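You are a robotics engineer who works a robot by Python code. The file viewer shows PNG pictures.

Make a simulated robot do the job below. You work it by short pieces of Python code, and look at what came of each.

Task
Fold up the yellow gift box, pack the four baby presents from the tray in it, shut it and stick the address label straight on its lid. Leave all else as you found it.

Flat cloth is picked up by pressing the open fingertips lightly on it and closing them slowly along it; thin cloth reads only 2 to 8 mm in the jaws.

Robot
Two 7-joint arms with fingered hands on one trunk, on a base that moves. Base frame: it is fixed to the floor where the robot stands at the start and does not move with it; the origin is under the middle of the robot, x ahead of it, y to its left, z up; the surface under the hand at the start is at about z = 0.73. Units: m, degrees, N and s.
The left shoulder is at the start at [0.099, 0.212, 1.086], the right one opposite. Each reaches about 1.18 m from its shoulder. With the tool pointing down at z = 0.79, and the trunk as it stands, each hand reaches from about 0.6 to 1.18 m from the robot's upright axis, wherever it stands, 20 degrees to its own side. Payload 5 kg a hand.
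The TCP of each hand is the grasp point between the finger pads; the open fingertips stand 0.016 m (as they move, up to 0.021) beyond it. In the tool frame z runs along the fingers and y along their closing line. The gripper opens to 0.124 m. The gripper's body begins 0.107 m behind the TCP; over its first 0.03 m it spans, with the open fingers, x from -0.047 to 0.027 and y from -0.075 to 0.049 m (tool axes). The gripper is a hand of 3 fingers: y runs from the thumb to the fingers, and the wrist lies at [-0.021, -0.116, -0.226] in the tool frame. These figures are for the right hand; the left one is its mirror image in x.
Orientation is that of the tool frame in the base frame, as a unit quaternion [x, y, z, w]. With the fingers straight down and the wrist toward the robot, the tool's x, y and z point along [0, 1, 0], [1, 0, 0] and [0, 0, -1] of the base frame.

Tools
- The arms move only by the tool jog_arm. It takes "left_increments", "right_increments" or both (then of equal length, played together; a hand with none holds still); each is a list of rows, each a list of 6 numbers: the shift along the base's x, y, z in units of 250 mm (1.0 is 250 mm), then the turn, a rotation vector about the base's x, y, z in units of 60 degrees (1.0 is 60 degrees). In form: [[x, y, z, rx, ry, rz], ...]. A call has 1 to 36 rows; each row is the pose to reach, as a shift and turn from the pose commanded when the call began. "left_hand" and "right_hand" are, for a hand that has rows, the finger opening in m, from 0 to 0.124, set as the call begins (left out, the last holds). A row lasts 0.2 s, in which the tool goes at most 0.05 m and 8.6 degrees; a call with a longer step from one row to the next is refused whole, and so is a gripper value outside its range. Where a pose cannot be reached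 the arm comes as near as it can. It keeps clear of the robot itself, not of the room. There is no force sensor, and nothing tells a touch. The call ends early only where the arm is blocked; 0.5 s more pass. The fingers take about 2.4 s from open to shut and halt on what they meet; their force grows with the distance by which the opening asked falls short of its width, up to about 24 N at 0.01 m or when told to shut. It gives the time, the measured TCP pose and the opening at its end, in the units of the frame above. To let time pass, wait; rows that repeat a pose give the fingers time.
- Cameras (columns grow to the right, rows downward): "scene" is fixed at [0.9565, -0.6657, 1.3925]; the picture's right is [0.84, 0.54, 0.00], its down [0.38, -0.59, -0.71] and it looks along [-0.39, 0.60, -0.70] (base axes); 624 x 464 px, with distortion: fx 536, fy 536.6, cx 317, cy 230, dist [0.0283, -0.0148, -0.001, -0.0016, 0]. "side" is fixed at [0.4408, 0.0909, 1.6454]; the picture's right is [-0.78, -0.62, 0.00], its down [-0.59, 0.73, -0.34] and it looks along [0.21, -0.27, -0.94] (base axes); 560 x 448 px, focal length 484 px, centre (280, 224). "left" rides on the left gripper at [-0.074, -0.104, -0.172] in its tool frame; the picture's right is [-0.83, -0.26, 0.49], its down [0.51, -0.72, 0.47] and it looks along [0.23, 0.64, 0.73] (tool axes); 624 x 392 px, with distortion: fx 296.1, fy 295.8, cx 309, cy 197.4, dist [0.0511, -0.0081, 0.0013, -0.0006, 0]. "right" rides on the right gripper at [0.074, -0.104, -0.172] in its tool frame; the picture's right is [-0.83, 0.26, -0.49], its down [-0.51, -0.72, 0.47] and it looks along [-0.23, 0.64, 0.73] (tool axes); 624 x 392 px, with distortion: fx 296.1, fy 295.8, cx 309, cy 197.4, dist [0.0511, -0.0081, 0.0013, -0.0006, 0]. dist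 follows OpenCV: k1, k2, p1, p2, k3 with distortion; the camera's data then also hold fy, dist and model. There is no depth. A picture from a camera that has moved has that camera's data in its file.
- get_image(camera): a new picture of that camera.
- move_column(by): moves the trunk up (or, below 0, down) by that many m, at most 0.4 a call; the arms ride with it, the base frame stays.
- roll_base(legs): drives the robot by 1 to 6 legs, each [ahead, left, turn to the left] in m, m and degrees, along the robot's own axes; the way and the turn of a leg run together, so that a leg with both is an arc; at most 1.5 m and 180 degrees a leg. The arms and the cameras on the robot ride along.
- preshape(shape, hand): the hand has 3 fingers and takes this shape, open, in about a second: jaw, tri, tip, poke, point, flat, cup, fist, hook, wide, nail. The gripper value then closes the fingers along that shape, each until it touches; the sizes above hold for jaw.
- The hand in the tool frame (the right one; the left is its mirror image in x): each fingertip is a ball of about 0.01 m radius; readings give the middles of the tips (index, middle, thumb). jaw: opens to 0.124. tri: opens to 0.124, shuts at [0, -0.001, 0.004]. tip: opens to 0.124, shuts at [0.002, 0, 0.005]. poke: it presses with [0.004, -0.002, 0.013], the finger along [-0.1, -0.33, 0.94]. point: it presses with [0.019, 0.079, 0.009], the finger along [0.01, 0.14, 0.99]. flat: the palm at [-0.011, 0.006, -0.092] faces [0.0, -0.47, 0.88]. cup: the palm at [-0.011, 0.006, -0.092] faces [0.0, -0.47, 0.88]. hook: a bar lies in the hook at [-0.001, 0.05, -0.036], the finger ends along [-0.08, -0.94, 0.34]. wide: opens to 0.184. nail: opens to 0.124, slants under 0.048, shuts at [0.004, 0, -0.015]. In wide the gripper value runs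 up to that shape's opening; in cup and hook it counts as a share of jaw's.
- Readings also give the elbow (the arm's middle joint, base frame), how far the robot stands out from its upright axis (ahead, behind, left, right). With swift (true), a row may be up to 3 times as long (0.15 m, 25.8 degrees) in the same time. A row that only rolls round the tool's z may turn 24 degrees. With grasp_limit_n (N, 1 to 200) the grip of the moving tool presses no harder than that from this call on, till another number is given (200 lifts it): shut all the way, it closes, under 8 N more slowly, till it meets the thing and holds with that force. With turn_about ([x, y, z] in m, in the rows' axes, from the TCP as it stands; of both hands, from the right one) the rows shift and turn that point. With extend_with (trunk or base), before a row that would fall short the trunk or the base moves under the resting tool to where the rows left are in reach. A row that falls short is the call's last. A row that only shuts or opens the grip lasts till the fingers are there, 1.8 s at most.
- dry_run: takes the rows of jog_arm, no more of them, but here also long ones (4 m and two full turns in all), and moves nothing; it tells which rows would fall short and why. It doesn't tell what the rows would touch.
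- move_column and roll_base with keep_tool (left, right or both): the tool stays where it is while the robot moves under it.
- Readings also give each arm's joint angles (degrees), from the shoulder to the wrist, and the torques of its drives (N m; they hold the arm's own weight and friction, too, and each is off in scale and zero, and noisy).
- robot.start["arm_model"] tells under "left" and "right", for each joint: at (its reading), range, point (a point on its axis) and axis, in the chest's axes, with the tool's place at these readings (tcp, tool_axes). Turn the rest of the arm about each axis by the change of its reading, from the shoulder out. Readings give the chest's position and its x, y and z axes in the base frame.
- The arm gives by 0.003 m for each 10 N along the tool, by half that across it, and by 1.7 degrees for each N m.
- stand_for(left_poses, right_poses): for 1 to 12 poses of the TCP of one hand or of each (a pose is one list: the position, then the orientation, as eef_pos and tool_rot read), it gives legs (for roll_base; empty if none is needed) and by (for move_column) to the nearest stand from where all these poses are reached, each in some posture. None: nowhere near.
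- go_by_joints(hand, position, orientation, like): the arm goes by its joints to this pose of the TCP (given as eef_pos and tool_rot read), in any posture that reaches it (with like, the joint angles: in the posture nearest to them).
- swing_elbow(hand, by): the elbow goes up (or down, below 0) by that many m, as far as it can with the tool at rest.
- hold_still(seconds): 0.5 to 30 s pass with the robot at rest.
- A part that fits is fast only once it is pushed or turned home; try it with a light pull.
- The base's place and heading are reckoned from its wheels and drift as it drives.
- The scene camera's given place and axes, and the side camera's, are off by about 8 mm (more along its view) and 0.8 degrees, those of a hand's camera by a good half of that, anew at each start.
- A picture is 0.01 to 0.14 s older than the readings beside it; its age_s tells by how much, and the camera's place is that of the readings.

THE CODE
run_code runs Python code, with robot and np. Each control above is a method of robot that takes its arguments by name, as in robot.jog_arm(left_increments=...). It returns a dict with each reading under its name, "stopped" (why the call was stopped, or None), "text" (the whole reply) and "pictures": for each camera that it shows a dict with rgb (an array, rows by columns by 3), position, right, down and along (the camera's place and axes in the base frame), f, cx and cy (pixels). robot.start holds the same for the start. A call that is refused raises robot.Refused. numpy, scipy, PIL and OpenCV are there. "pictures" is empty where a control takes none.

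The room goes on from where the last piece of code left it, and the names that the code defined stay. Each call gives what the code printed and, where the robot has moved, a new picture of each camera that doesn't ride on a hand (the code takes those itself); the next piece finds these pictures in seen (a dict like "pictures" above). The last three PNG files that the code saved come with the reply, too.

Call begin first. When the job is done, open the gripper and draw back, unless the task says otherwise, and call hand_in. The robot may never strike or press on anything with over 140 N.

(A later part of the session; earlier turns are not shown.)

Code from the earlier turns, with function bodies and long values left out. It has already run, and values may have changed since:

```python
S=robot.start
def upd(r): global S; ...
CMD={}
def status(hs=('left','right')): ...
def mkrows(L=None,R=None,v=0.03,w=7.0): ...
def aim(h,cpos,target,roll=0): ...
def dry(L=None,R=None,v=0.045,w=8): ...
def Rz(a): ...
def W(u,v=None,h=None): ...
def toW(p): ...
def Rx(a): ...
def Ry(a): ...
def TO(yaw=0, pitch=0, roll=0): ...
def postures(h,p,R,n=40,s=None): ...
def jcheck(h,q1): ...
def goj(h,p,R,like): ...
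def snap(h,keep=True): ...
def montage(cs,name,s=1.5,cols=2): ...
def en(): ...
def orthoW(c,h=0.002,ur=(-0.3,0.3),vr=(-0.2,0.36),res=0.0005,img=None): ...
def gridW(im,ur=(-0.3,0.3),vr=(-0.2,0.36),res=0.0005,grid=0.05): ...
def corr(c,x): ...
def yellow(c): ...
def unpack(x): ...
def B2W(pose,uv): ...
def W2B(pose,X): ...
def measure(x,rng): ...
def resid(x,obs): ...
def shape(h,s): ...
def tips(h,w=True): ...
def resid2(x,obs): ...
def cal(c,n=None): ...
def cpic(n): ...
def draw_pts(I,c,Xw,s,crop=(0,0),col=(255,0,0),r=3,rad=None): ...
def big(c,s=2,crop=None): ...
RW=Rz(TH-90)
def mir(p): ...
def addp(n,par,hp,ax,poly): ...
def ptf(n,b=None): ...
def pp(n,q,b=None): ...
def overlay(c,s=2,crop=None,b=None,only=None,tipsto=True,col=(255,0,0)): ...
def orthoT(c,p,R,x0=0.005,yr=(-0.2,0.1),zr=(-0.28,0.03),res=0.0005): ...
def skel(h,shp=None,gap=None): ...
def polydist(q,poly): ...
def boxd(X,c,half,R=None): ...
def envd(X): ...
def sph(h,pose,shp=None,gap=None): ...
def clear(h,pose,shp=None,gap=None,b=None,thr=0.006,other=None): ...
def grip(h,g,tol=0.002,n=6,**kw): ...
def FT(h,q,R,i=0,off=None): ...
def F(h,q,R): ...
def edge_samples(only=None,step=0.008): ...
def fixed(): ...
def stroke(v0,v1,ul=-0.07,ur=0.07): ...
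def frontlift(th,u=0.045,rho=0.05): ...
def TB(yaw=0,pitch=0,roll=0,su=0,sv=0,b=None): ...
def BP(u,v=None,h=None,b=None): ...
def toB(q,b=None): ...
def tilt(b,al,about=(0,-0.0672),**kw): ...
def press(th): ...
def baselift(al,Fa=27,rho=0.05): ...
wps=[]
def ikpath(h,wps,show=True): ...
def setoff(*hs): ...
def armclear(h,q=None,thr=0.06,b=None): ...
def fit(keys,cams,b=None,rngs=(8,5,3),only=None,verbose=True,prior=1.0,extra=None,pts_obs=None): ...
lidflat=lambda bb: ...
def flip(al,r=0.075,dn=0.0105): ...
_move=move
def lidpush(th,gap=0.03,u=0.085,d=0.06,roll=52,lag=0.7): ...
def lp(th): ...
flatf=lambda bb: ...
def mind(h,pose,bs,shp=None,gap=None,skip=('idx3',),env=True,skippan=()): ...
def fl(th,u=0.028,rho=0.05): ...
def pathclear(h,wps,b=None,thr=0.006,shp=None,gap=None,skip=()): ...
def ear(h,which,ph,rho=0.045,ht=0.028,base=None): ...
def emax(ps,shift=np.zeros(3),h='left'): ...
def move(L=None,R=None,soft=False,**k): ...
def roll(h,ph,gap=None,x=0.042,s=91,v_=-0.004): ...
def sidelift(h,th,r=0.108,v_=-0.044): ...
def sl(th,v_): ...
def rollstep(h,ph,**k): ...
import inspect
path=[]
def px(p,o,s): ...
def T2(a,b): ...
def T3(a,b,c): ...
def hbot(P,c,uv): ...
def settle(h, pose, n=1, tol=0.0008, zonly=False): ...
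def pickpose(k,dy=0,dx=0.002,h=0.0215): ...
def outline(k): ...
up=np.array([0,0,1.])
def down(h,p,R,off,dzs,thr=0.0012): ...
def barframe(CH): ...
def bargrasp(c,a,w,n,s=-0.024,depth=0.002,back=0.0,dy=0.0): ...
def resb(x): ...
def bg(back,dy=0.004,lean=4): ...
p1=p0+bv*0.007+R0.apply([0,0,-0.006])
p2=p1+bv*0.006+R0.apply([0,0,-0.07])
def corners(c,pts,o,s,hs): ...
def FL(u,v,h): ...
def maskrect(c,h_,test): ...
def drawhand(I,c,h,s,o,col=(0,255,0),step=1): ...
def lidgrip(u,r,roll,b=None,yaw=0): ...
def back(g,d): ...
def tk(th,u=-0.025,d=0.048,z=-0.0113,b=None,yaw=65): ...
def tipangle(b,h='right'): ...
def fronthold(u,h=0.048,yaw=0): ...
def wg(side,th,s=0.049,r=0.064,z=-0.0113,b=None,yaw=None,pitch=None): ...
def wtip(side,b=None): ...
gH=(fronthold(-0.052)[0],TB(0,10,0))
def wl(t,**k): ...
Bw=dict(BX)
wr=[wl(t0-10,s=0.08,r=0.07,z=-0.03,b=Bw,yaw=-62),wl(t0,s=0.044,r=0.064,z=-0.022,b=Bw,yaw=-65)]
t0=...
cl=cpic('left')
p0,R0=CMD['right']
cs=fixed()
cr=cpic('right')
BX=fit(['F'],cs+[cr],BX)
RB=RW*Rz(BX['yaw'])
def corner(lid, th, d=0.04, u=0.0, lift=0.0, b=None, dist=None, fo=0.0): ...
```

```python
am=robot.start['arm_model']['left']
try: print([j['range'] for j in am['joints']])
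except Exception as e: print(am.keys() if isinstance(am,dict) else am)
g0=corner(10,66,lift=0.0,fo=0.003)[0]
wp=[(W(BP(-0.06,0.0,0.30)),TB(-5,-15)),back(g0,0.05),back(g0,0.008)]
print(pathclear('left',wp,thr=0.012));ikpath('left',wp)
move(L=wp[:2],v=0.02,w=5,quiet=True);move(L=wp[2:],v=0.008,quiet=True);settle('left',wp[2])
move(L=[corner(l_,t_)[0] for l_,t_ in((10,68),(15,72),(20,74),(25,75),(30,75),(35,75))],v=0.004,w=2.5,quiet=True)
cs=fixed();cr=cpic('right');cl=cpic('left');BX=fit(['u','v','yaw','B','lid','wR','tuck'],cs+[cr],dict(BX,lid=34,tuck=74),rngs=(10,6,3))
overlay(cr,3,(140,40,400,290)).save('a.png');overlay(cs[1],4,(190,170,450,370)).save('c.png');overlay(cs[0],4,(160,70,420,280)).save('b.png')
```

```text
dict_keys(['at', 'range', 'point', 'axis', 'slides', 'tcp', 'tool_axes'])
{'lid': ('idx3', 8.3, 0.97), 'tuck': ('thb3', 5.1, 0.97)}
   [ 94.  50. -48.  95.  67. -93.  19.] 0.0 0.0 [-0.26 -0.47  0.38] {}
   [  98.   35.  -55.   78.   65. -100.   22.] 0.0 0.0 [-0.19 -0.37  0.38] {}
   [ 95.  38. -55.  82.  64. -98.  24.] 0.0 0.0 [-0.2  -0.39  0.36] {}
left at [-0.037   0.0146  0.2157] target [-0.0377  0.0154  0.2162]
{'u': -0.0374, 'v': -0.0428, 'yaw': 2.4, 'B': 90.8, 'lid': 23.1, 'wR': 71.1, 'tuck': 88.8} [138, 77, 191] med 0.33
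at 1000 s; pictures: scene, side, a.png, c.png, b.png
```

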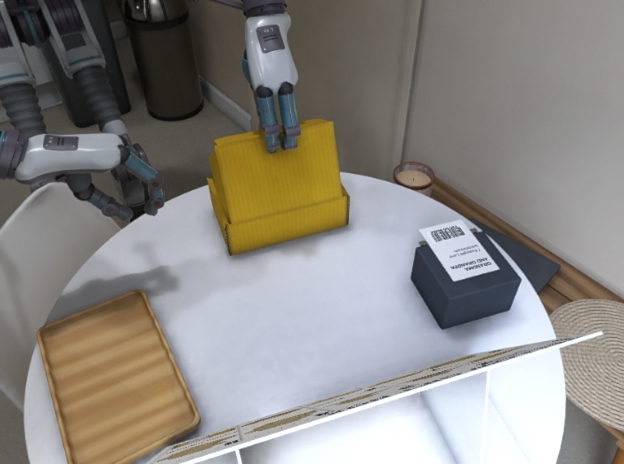

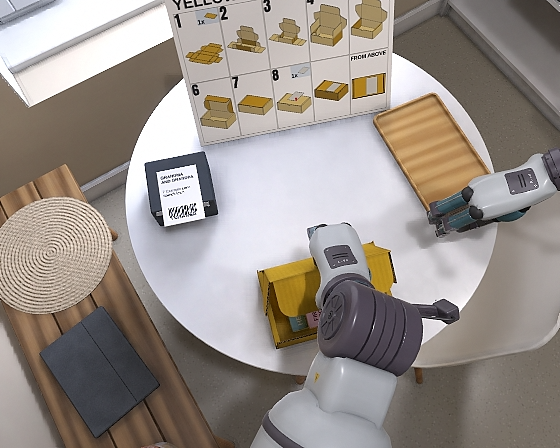

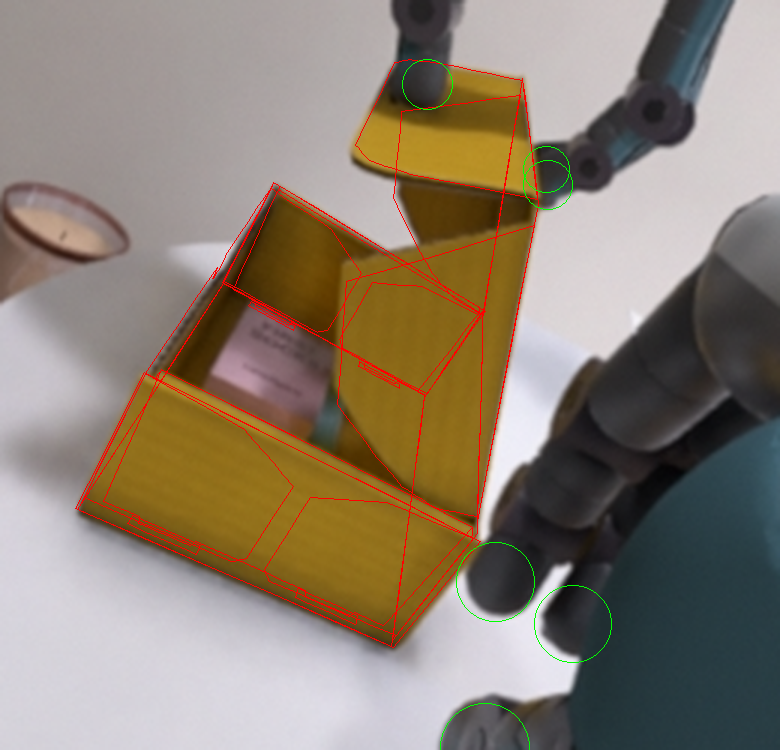

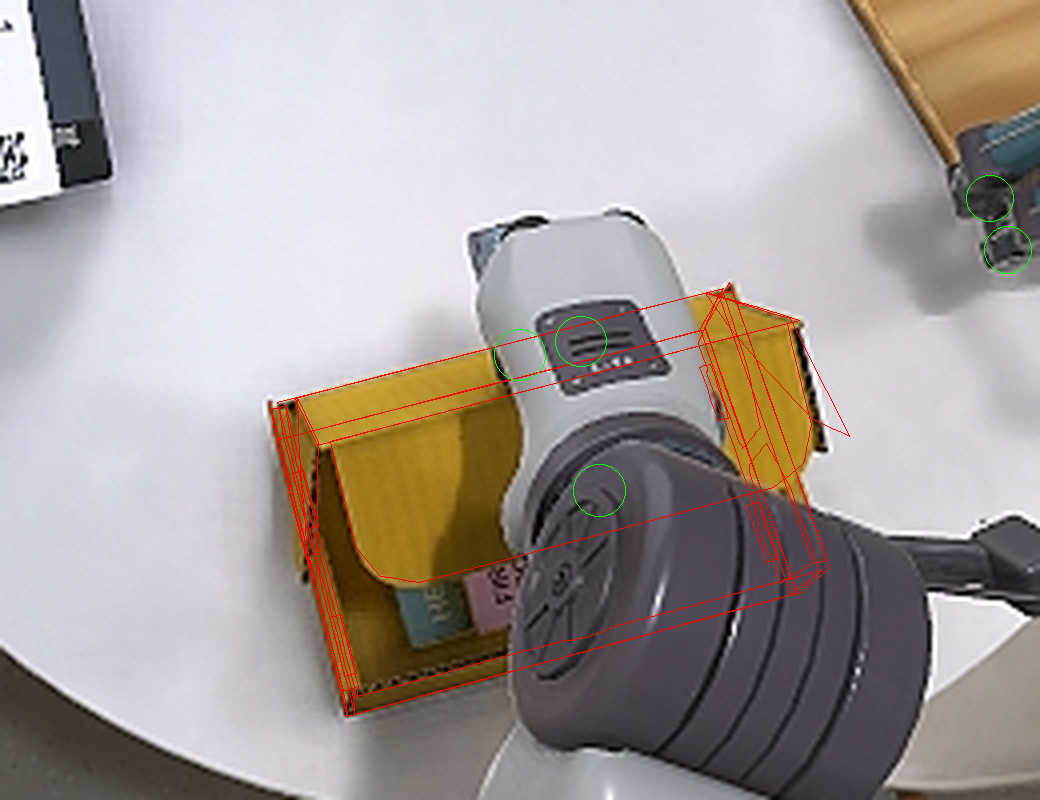

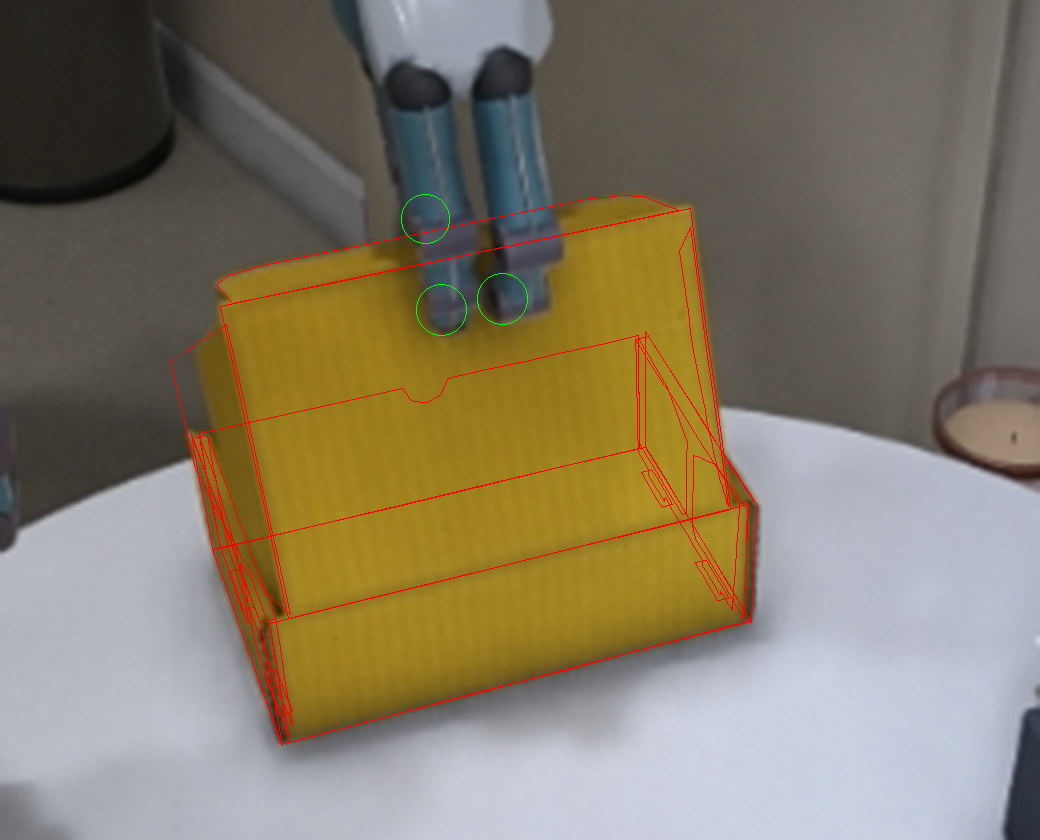

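```python
print(am['range'])
BX['wR']=82;RB=RW*Rz(BX['yaw'])
l0=BX['lid']+BX['B']-90
move(L=[corner(l_,90)[0] for l_ in (l0+3,l0+6,l0+9,l0+12)],v=0.004,w=2.5,quiet=True)
cs=fixed();cr=cpic('right');cl=cpic('left');BX=fit(['u','v','yaw','B','lid','tuck'],cs+[cr],dict(BX,lid=BX['lid']+11,tuck=90),rngs=(8,5,3))
big(cr,4,(150,60,350,270)).save('a.png');big(cs[1],10,(245,260,325,360)).save('c.png');overlay(cs[0],4,(160,70,420,280)).save('b.png')
```

```text
[[-66.0, 170.0], [-23.0, 147.0], [-147.0, 147.0], [2.0, 144.0], [-164.0, 164.0], [-115.0, 115.0], [-172.0, 172.0]]
{'u': -0.0375, 'v': -0.0631, 'yaw': 3.4, 'B': 88.4, 'lid': 26.8, 'tuck': 99.9} [113, 73, 168] med 0.39
at 1002 s; pictures: scene, side, a.png, c.png, b.png
```

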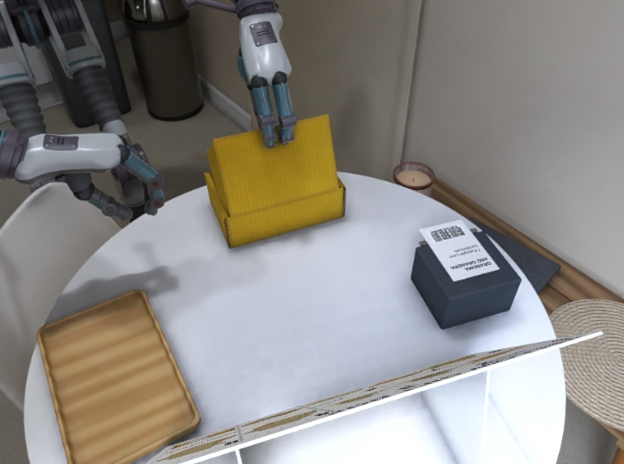

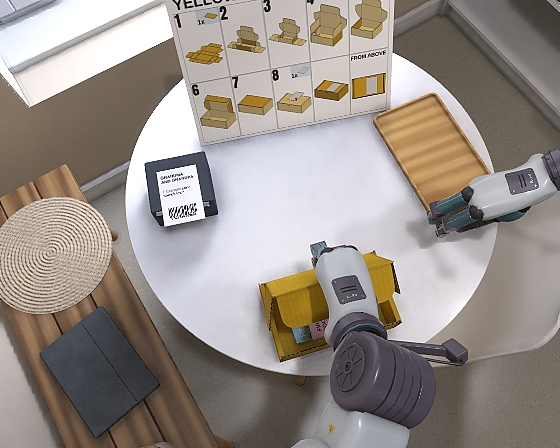

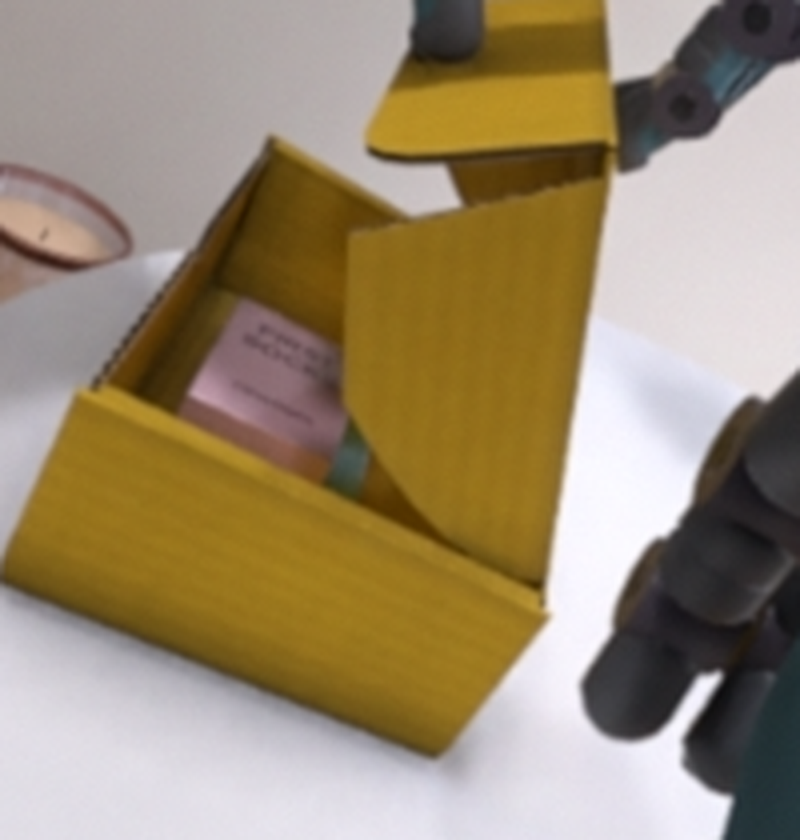

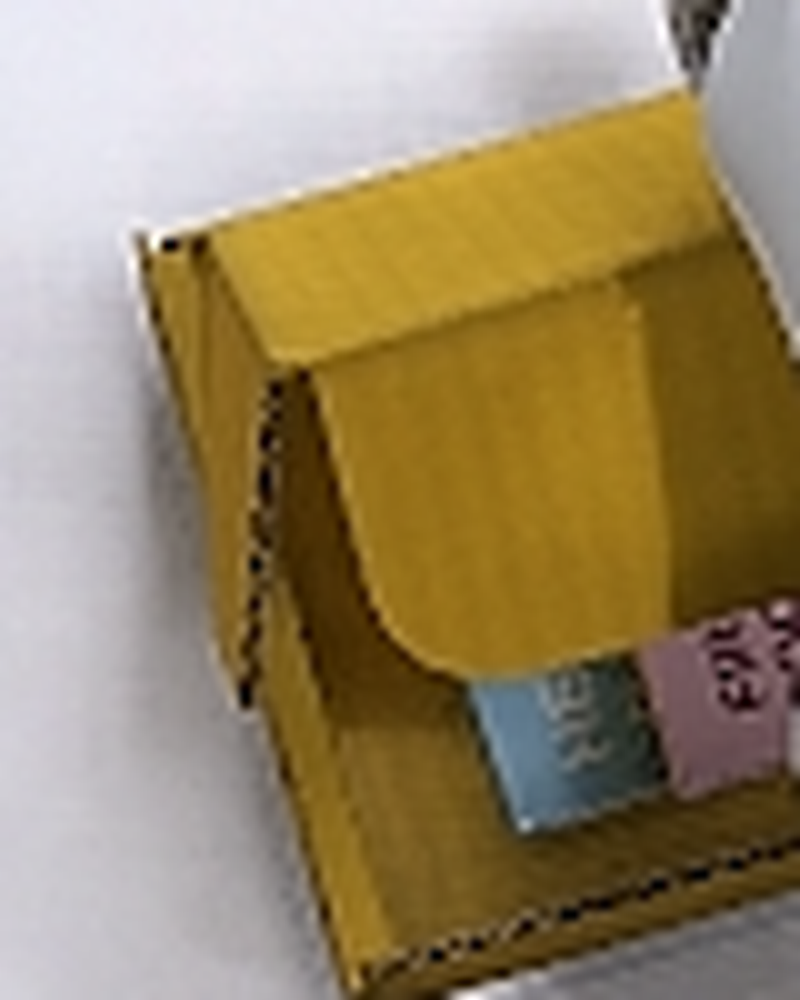

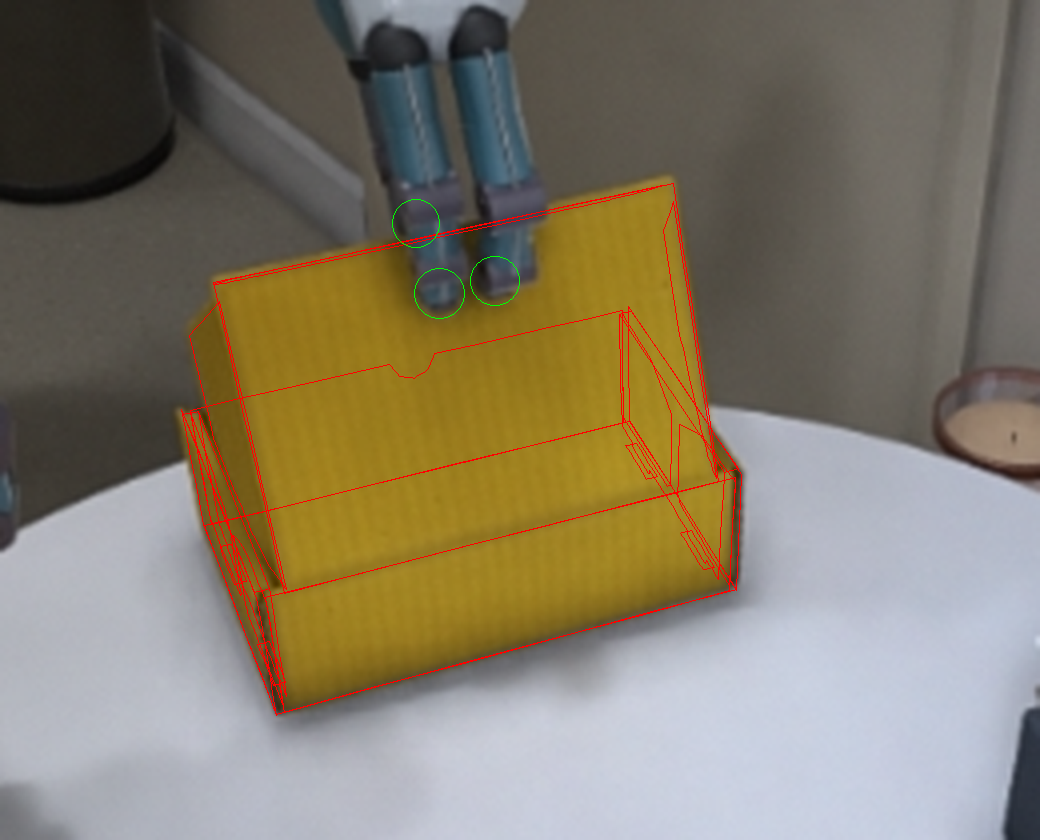

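```python
RB=RW*Rz(BX['yaw'])
wp=[corner(22,88)[0],corner(16,72)[0],corner(12,62,fo=0.002)[0]]
move(L=wp,v=0.005,w=3,quiet=True)
g=CMD['left'];move(L=[back(g,0.015)],v=0.005,quiet=True);move(L=[back(g,0.06),(W(BP(-0.2,-0.03,0.29)),TB(-25,0))],v=0.02,w=5,quiet=True)
shape('left','point');upd(robot.hold_still(seconds=1));setoff('left')
cs=fixed();cr=cpic('right');cl=cpic('left');BX=fit(['u','v','yaw','B','lid','tuck','wR'],cs+[cr],dict(BX,lid=14,tuck=68,B=90),rngs=(10,6,3));BX=fit(['F','wL'],cs+[cr,cl],dict(BX,wL=70));RB=RW*Rz(BX['yaw'])
overlay(cl,2).save('a.png');overlay(cs[1],4,(190,190,450,390)).save('c.png');overlay(cs[0],4,(160,70,420,280)).save('b.png')
```

```text
point 0.0 [[-0.0194, 0.0799, -0.0005], [0.0145, -0.009, -0.0642], [-0.024, 0.0397, -0.0344]] None
{'u': -0.0373, 'v': -0.0636, 'yaw': 4.1, 'B': 90.0, 'lid': 13.5, 'tuck': 73.0, 'wR': 82.3} [171, 168, 202] med 0.31
{'F': 92.5, 'wL': 69.9} [175, 177, 221, 159] med 0.42
at 1012 s; pictures: scene, side, a.png, c.png, b.png
```

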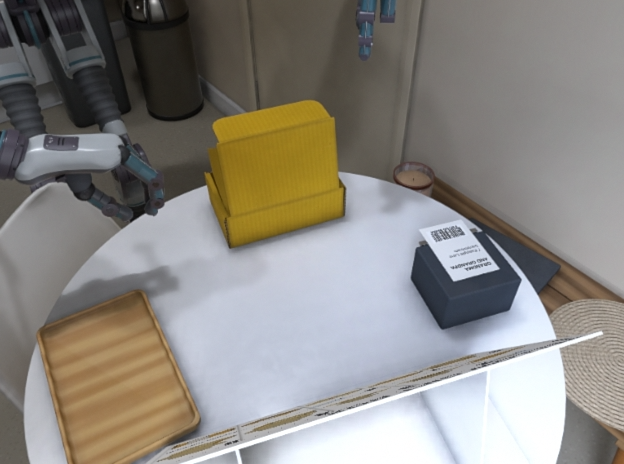

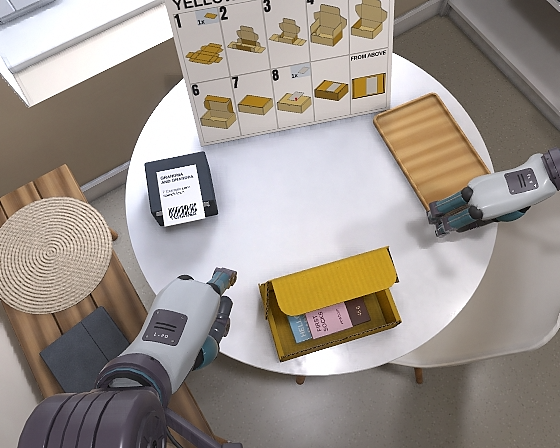

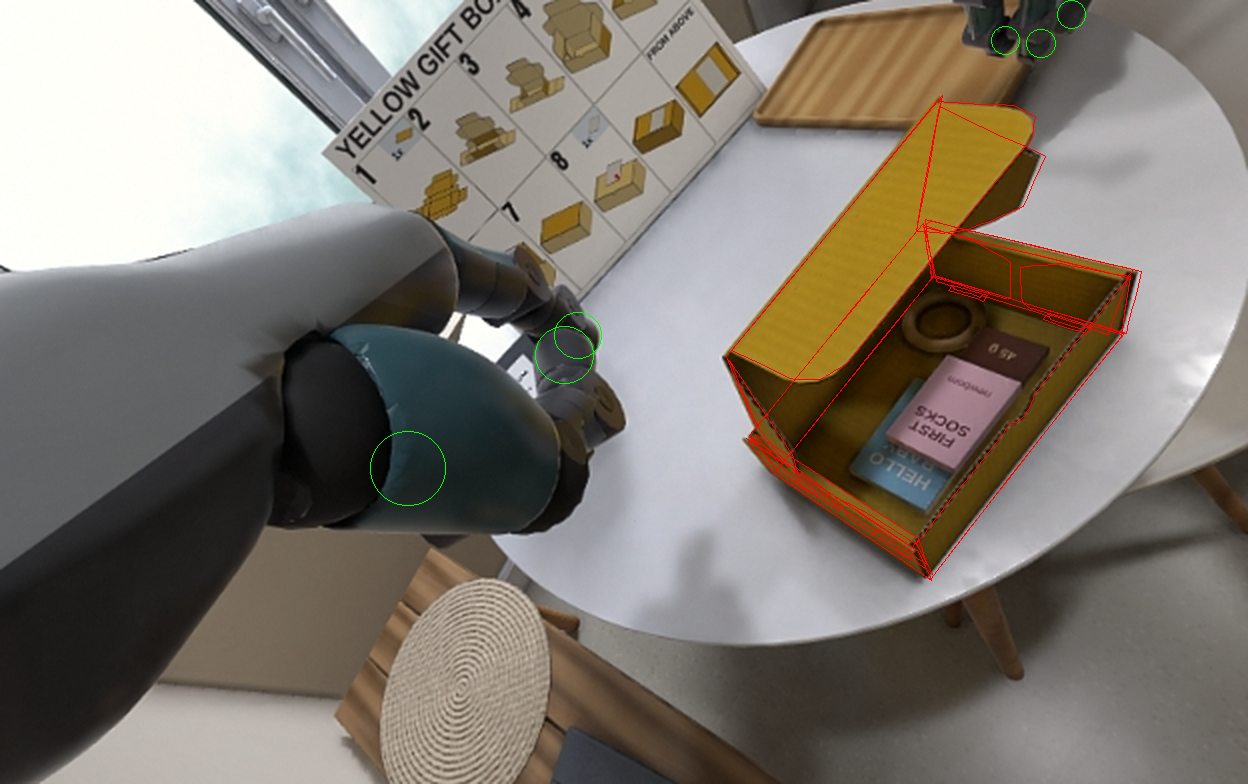

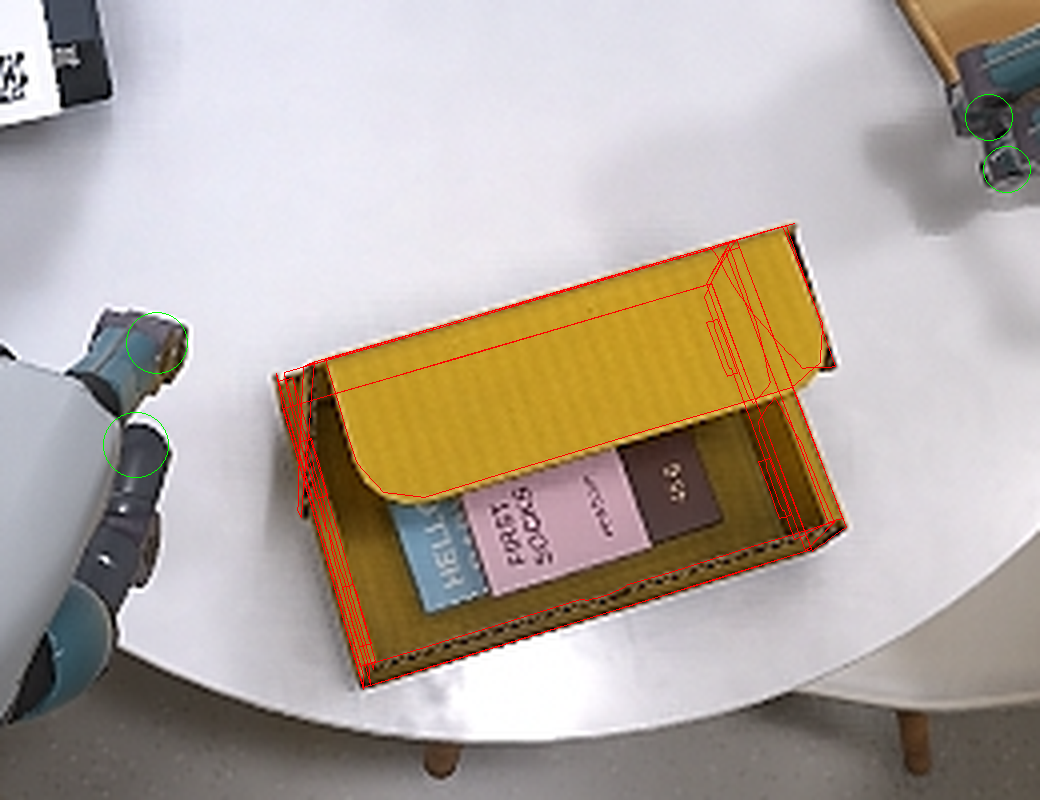

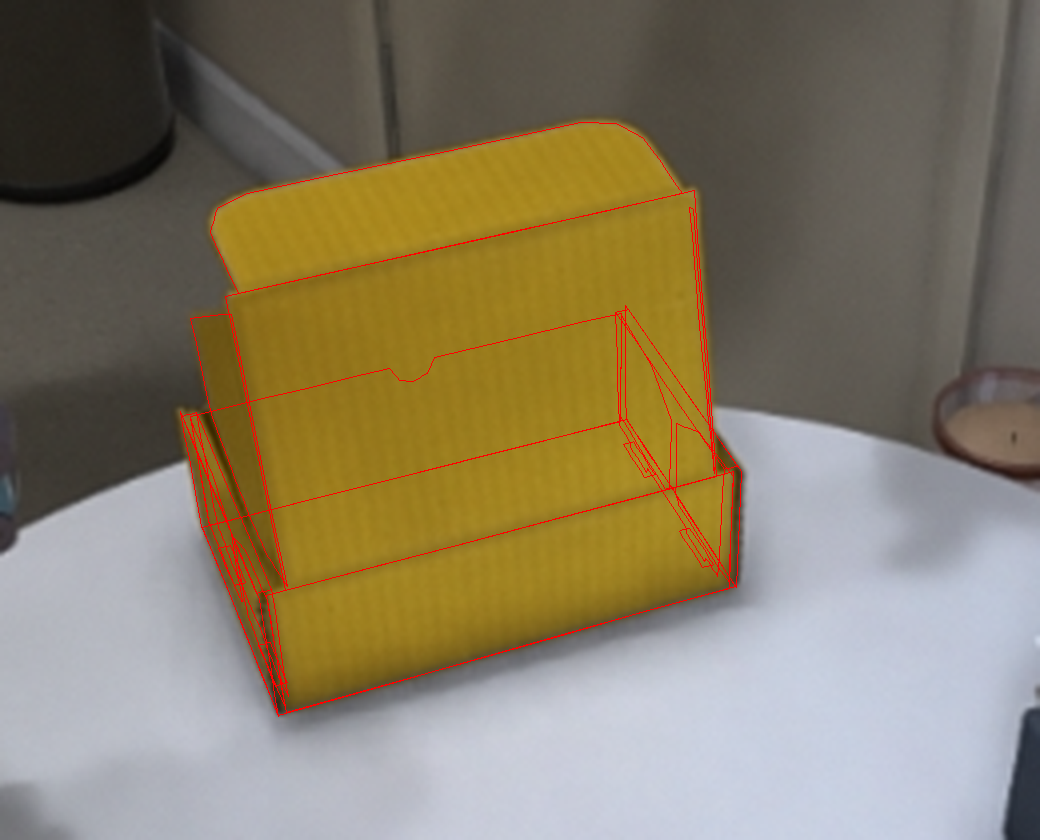

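```python
import inspect
status()
print(BX)
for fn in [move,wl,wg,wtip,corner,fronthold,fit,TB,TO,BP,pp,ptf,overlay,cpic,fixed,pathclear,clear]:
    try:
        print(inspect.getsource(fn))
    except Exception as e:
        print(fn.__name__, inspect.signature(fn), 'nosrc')
```

```text
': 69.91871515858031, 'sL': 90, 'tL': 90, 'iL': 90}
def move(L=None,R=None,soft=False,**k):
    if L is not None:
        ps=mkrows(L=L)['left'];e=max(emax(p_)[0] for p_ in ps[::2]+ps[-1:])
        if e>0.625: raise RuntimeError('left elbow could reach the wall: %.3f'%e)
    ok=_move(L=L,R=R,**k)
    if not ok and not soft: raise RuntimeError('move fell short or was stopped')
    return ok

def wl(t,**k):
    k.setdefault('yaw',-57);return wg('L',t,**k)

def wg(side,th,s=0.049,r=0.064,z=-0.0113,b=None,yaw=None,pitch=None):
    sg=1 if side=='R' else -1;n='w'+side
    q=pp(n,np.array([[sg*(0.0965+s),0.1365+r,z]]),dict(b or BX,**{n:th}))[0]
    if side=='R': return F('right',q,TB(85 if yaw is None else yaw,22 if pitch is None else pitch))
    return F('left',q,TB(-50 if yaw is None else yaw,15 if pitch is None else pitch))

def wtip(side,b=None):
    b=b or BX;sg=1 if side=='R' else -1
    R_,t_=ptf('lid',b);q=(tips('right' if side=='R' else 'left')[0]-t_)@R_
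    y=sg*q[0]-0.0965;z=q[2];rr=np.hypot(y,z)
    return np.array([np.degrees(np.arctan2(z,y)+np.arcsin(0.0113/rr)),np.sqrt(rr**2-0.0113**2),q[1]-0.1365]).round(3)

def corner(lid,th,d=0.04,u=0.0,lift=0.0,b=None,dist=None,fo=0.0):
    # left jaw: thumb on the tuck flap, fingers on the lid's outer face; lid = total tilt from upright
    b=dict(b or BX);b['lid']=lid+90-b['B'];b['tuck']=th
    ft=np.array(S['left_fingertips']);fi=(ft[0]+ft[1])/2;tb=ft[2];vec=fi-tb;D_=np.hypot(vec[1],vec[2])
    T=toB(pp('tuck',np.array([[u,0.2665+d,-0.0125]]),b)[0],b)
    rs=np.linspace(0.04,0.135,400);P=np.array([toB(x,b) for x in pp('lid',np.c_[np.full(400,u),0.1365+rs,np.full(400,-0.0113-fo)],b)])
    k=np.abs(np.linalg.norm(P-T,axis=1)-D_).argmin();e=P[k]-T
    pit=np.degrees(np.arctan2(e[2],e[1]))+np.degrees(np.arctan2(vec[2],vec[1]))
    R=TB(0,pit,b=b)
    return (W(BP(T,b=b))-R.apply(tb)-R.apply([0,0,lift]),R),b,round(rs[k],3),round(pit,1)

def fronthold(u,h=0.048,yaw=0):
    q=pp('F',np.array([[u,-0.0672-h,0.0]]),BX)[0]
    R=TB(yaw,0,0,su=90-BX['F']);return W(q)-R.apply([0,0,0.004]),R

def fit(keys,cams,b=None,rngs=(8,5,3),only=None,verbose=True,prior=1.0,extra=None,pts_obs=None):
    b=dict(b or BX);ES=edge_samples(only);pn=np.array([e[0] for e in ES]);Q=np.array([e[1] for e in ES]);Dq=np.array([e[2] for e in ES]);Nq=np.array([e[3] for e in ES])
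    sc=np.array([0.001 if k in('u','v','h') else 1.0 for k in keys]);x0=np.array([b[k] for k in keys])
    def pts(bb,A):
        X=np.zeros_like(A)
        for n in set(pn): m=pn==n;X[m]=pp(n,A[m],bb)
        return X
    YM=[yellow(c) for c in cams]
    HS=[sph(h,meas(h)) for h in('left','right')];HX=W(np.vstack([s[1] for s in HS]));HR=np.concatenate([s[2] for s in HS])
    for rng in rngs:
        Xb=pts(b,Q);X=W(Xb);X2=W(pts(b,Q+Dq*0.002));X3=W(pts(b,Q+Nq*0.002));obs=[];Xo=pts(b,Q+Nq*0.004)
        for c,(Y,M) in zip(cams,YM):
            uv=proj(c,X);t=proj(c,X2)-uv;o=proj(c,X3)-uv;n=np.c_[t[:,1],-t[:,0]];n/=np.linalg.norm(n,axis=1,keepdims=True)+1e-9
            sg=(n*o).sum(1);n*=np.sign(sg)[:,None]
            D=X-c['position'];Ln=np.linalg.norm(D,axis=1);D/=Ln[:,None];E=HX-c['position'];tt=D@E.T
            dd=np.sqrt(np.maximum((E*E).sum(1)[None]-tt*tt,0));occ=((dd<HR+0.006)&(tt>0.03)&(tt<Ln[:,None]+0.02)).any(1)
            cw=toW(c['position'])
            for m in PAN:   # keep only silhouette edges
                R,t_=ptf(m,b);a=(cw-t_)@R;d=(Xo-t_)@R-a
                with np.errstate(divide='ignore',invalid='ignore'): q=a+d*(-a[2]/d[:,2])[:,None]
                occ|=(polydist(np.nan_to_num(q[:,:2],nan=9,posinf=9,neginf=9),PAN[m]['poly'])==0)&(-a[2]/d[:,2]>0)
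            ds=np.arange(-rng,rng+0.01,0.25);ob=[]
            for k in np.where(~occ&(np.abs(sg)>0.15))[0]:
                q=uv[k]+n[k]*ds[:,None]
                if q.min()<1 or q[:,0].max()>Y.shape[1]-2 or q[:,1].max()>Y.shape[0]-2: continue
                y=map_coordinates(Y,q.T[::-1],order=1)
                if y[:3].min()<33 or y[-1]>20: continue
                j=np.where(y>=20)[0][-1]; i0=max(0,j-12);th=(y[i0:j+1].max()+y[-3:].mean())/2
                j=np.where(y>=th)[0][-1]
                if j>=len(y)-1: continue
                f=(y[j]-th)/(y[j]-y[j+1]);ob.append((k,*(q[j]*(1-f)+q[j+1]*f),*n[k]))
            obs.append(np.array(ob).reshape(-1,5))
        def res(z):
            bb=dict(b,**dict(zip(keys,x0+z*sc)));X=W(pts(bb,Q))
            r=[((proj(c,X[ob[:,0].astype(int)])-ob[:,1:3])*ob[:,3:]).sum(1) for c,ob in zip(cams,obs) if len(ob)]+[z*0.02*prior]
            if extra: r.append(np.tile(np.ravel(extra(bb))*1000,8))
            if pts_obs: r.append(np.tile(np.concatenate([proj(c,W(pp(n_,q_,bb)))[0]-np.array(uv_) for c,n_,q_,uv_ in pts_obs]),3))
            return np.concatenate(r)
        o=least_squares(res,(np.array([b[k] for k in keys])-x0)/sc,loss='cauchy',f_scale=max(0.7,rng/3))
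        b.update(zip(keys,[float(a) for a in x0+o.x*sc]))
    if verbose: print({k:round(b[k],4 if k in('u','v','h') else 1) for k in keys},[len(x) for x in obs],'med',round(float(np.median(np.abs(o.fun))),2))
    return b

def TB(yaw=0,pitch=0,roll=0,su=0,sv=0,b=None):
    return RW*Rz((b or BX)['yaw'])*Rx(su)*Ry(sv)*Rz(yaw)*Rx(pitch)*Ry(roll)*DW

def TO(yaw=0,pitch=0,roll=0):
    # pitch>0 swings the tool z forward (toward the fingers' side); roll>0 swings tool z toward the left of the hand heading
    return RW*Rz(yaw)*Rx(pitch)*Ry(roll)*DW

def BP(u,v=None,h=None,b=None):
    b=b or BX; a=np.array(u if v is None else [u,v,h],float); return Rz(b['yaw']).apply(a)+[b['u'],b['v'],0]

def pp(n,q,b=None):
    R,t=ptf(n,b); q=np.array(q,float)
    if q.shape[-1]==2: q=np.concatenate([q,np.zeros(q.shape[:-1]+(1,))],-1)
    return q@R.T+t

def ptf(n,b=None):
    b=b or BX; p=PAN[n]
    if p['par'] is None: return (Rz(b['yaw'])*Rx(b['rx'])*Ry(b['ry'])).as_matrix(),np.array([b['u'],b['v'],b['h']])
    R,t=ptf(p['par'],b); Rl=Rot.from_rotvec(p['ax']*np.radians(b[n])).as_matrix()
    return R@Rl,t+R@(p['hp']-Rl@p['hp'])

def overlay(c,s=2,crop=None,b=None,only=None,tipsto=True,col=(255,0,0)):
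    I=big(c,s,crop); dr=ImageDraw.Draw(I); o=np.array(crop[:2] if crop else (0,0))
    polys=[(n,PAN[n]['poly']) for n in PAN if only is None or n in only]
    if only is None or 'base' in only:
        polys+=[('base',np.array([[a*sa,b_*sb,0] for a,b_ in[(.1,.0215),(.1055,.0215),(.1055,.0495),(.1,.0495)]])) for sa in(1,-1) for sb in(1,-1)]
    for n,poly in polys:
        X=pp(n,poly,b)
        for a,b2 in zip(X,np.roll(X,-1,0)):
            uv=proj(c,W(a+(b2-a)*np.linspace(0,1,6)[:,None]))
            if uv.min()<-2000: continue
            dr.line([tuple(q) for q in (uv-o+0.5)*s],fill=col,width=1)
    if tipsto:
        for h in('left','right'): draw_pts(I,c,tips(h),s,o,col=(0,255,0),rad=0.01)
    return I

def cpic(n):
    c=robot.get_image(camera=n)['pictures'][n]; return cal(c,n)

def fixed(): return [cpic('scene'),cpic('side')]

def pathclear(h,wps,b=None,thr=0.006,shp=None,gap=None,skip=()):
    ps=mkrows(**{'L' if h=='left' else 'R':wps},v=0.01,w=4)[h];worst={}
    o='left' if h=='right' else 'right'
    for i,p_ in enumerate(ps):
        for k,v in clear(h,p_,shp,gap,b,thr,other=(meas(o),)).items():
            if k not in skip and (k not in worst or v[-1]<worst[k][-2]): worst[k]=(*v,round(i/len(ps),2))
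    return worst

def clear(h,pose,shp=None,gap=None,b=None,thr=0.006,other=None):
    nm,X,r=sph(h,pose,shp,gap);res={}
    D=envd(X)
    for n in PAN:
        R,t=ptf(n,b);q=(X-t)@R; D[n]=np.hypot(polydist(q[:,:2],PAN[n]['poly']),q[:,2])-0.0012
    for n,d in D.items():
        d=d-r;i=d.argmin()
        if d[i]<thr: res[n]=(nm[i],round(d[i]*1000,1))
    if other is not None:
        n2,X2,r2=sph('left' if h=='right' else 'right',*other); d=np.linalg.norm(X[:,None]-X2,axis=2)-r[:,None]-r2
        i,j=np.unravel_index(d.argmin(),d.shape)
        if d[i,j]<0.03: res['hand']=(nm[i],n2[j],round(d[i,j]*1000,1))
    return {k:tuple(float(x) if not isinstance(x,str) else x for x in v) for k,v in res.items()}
at 1012 s; pictures: none, as the robot has not moved
```

```python
status(); print({k:round(v,3) for k,v in BX.items()})
cs=fixed(); cl=cpic('left'); cr=cpic('right')
overlay(cs[0],2).save('a.png'); overlay(cs[1],2).save('b.png')
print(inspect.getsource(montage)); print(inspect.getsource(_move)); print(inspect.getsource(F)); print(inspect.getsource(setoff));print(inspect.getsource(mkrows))
montage([overlay(cl,1),overlay(cr,1)]).save('c.png')
```

```text
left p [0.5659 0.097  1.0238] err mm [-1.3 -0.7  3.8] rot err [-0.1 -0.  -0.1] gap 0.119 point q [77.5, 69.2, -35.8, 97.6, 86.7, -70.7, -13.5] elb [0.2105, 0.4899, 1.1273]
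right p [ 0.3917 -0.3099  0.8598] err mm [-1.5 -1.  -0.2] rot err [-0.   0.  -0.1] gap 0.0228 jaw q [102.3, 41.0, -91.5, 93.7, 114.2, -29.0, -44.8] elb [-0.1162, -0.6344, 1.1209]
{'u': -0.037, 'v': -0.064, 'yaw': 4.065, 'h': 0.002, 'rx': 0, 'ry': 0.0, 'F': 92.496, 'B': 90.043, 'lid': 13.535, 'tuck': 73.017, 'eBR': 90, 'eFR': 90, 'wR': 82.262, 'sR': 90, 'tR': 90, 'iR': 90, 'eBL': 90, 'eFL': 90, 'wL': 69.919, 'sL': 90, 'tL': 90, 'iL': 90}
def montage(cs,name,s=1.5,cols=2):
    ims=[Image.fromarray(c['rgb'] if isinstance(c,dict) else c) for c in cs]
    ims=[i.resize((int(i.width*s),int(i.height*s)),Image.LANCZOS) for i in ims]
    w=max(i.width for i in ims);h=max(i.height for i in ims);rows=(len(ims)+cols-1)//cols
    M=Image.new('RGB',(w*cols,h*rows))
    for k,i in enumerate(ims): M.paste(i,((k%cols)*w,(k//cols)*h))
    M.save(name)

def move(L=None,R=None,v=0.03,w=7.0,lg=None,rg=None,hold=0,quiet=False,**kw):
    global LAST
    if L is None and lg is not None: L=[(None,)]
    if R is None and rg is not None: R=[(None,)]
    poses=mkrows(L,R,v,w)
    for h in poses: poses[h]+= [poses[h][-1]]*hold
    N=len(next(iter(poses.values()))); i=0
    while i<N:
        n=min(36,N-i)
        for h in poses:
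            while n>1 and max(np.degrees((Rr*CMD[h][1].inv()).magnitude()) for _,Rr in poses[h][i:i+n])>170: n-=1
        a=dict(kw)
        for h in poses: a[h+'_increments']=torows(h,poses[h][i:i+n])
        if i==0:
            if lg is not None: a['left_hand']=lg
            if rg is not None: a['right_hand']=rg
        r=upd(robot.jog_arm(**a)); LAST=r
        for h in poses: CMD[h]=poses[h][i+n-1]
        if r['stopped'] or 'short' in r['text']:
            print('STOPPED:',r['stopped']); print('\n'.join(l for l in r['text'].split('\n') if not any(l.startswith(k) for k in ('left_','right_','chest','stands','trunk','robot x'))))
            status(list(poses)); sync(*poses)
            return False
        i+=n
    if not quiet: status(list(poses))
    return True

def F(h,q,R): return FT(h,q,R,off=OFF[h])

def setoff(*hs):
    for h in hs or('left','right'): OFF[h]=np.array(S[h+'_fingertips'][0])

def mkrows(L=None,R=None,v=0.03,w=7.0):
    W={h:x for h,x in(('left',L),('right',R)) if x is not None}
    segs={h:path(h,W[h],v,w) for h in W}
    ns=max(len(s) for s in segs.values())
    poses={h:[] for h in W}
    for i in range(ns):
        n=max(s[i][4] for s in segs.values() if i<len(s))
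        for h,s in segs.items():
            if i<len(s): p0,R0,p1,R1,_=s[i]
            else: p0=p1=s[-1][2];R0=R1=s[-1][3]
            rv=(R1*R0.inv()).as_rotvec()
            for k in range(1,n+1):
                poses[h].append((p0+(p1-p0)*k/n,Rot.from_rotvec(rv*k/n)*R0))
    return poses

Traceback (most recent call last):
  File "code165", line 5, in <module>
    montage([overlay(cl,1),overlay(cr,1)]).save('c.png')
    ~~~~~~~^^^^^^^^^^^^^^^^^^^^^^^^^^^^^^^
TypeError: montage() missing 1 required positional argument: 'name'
at 1012 s; pictures: a.png, b.png
```

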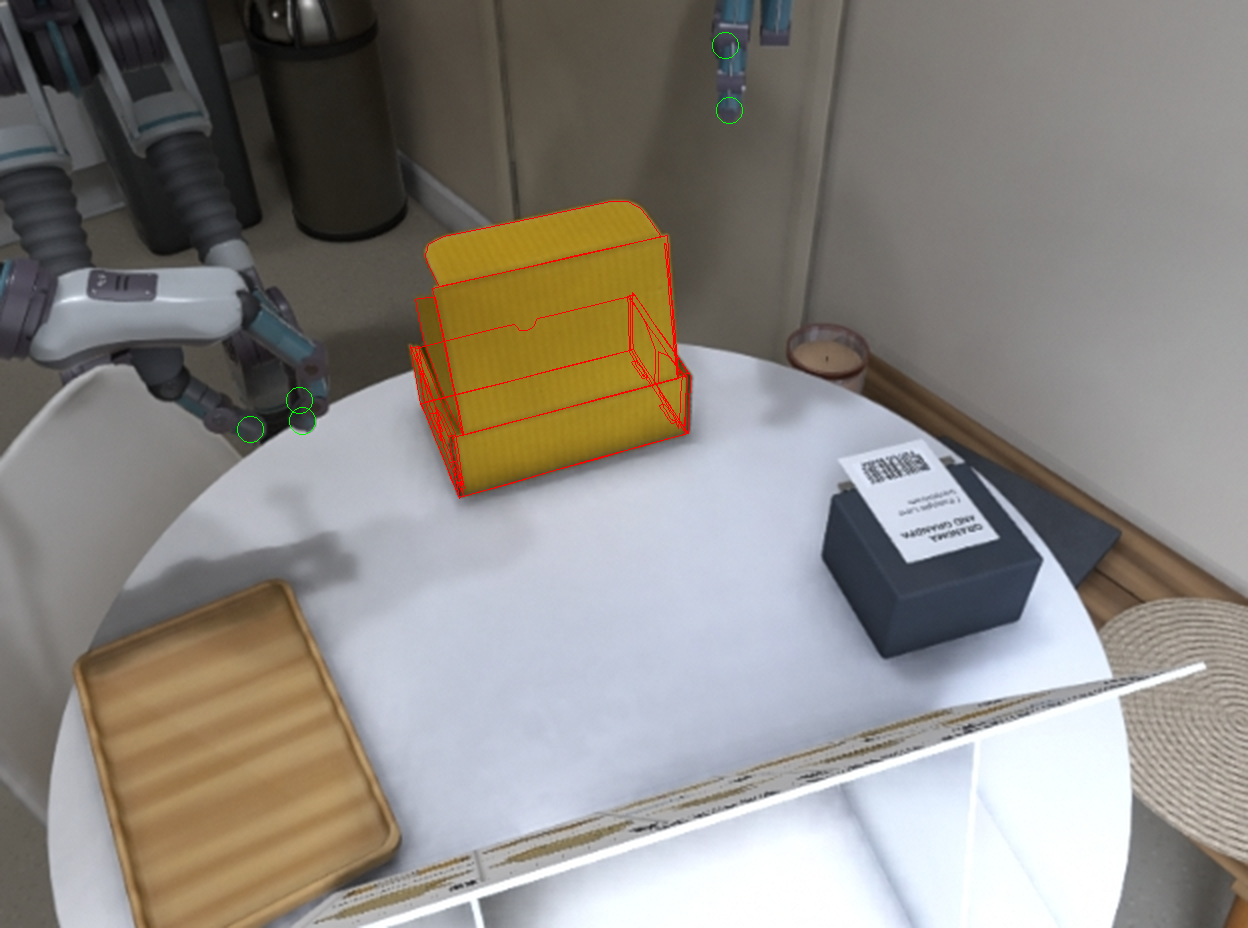

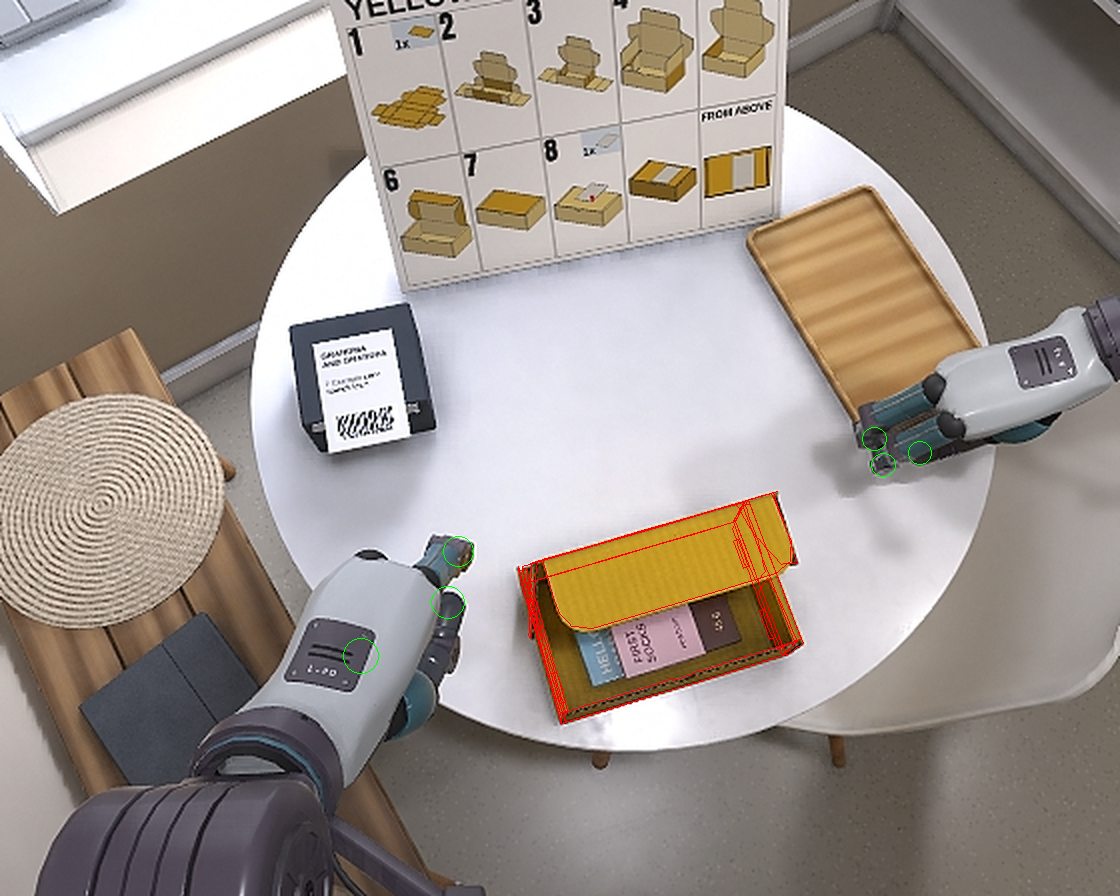

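```python
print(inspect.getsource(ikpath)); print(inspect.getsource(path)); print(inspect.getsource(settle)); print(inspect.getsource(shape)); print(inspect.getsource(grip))
RB=RW*Rz(BX['yaw'])
gH=(fronthold(-0.052)[0],TB(0,10,0))
print(toB(toW(gH[0])))
p1=(W(BP(0.19,-0.14,0.17)),TB(60,15))
p2=(gH[0]+[0,0,0.07]+RB.apply([0.05,-0.04,0]),TB(20,5))
p3=(gH[0]+[0,0,0.05],gH[1])
wps=[p1,p2,p3,gH]
print(pathclear('right',wps,gap=0.024))
print(ikpath('right',wps))
```

```text
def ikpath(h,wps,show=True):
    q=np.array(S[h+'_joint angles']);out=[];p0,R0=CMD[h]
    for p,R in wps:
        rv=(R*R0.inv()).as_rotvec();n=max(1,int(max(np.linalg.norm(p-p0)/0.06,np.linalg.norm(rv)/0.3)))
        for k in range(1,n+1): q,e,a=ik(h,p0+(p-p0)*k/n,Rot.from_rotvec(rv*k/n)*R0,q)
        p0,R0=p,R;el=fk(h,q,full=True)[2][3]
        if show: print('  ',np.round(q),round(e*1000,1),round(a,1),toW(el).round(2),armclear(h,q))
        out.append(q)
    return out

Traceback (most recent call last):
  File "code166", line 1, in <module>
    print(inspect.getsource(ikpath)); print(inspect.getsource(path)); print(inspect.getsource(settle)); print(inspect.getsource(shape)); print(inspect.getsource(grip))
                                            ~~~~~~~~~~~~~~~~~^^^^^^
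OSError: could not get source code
at 1012 s; pictures: none, as the robot has not moved
```

```python
RB=RW*Rz(BX['yaw'])
gH=(fronthold(-0.052)[0],TB(0,10,0))
print(toB(toW(gH[0])))
p1=(W(BP(0.19,-0.14,0.17)),TB(60,15))
p2=(gH[0]+[0,0,0.07]+RB.apply([0.05,-0.04,0]),TB(20,5))
p3=(gH[0]+[0,0,0.05],gH[1])
wps=[p1,p2,p3,gH]
print(pathclear('right',wps,gap=0.024))
ikpath('right',wps)
for p in wps: print(clear('right',p,gap=0.024,thr=0.02))
```

```text
[-0.052  -0.0649  0.0535]
{'tuck': ('mid1', 3.5, 0.89)}
   [ 86.  40. -77. 130.  36. -56.  40.] 0.0 0.0 [ 0.76 -0.23  0.3 ] {}
   [ 84.   4. -78. 103.  17. -94.  71.] 0.0 0.0 [ 0.47 -0.22  0.24] {}
   [  84.   -7.  -79.   87.    7. -101.   85.] 0.0 0.0 [ 0.38 -0.25  0.24] {}
   [ 81.  -7. -81.  84.   5. -97.  87.] 0.0 0.0 [ 0.39 -0.26  0.22] {}
{}
{}
{'tuck': ('mid1', 3.5)}
{'F': ('thb3', 9.3)}
at 1012 s; pictures: none, as the robot has not moved
```

```python
p2=(gH[0]+[0,0,0.05]+RB.apply([0.05,-0.05,0]),TB(20,5))
p3=(gH[0]+[0,0,0.04]+RB.apply([0,-0.003,0]),gH[1])
print(pathclear('right',[p1,p2,p3],gap=0.024,thr=0.01))
move(R=[p1,p2,p3],v=0.03,rg=0.024)
cs=fixed(); cl=cpic('left'); cr=cpic('right')
b=fit(['u','v','yaw','lid','tuck'],cs)
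b=fit(['F'],cs+[cr],b)
montage([np.array(overlay(cl,1.5,b=b)),np.array(overlay(cr,1.5,b=b))],'c.png',s=1)
```

```text
{'tuck': ('idx1', 10.0, 0.98)}
right p [ 0.4504 -0.0028  0.8226] err mm [ 0.1 -0.1 -0.9] rot err [0.  0.2 0.1] gap 0.0245 jaw q [91.5, -5.9, -88.1, 86.8, 16.6, -98.6, 94.0] elb [0.0988, -0.3238, 1.0177]
{'u': -0.0378, 'v': -0.0639, 'yaw': 4.1, 'lid': 13.5, 'tuck': 72.5} [173, 175] med 0.25
{'F': 90.6} [173, 178, 35] med 0.27
at 1017 s; pictures: scene, side, c.png
```

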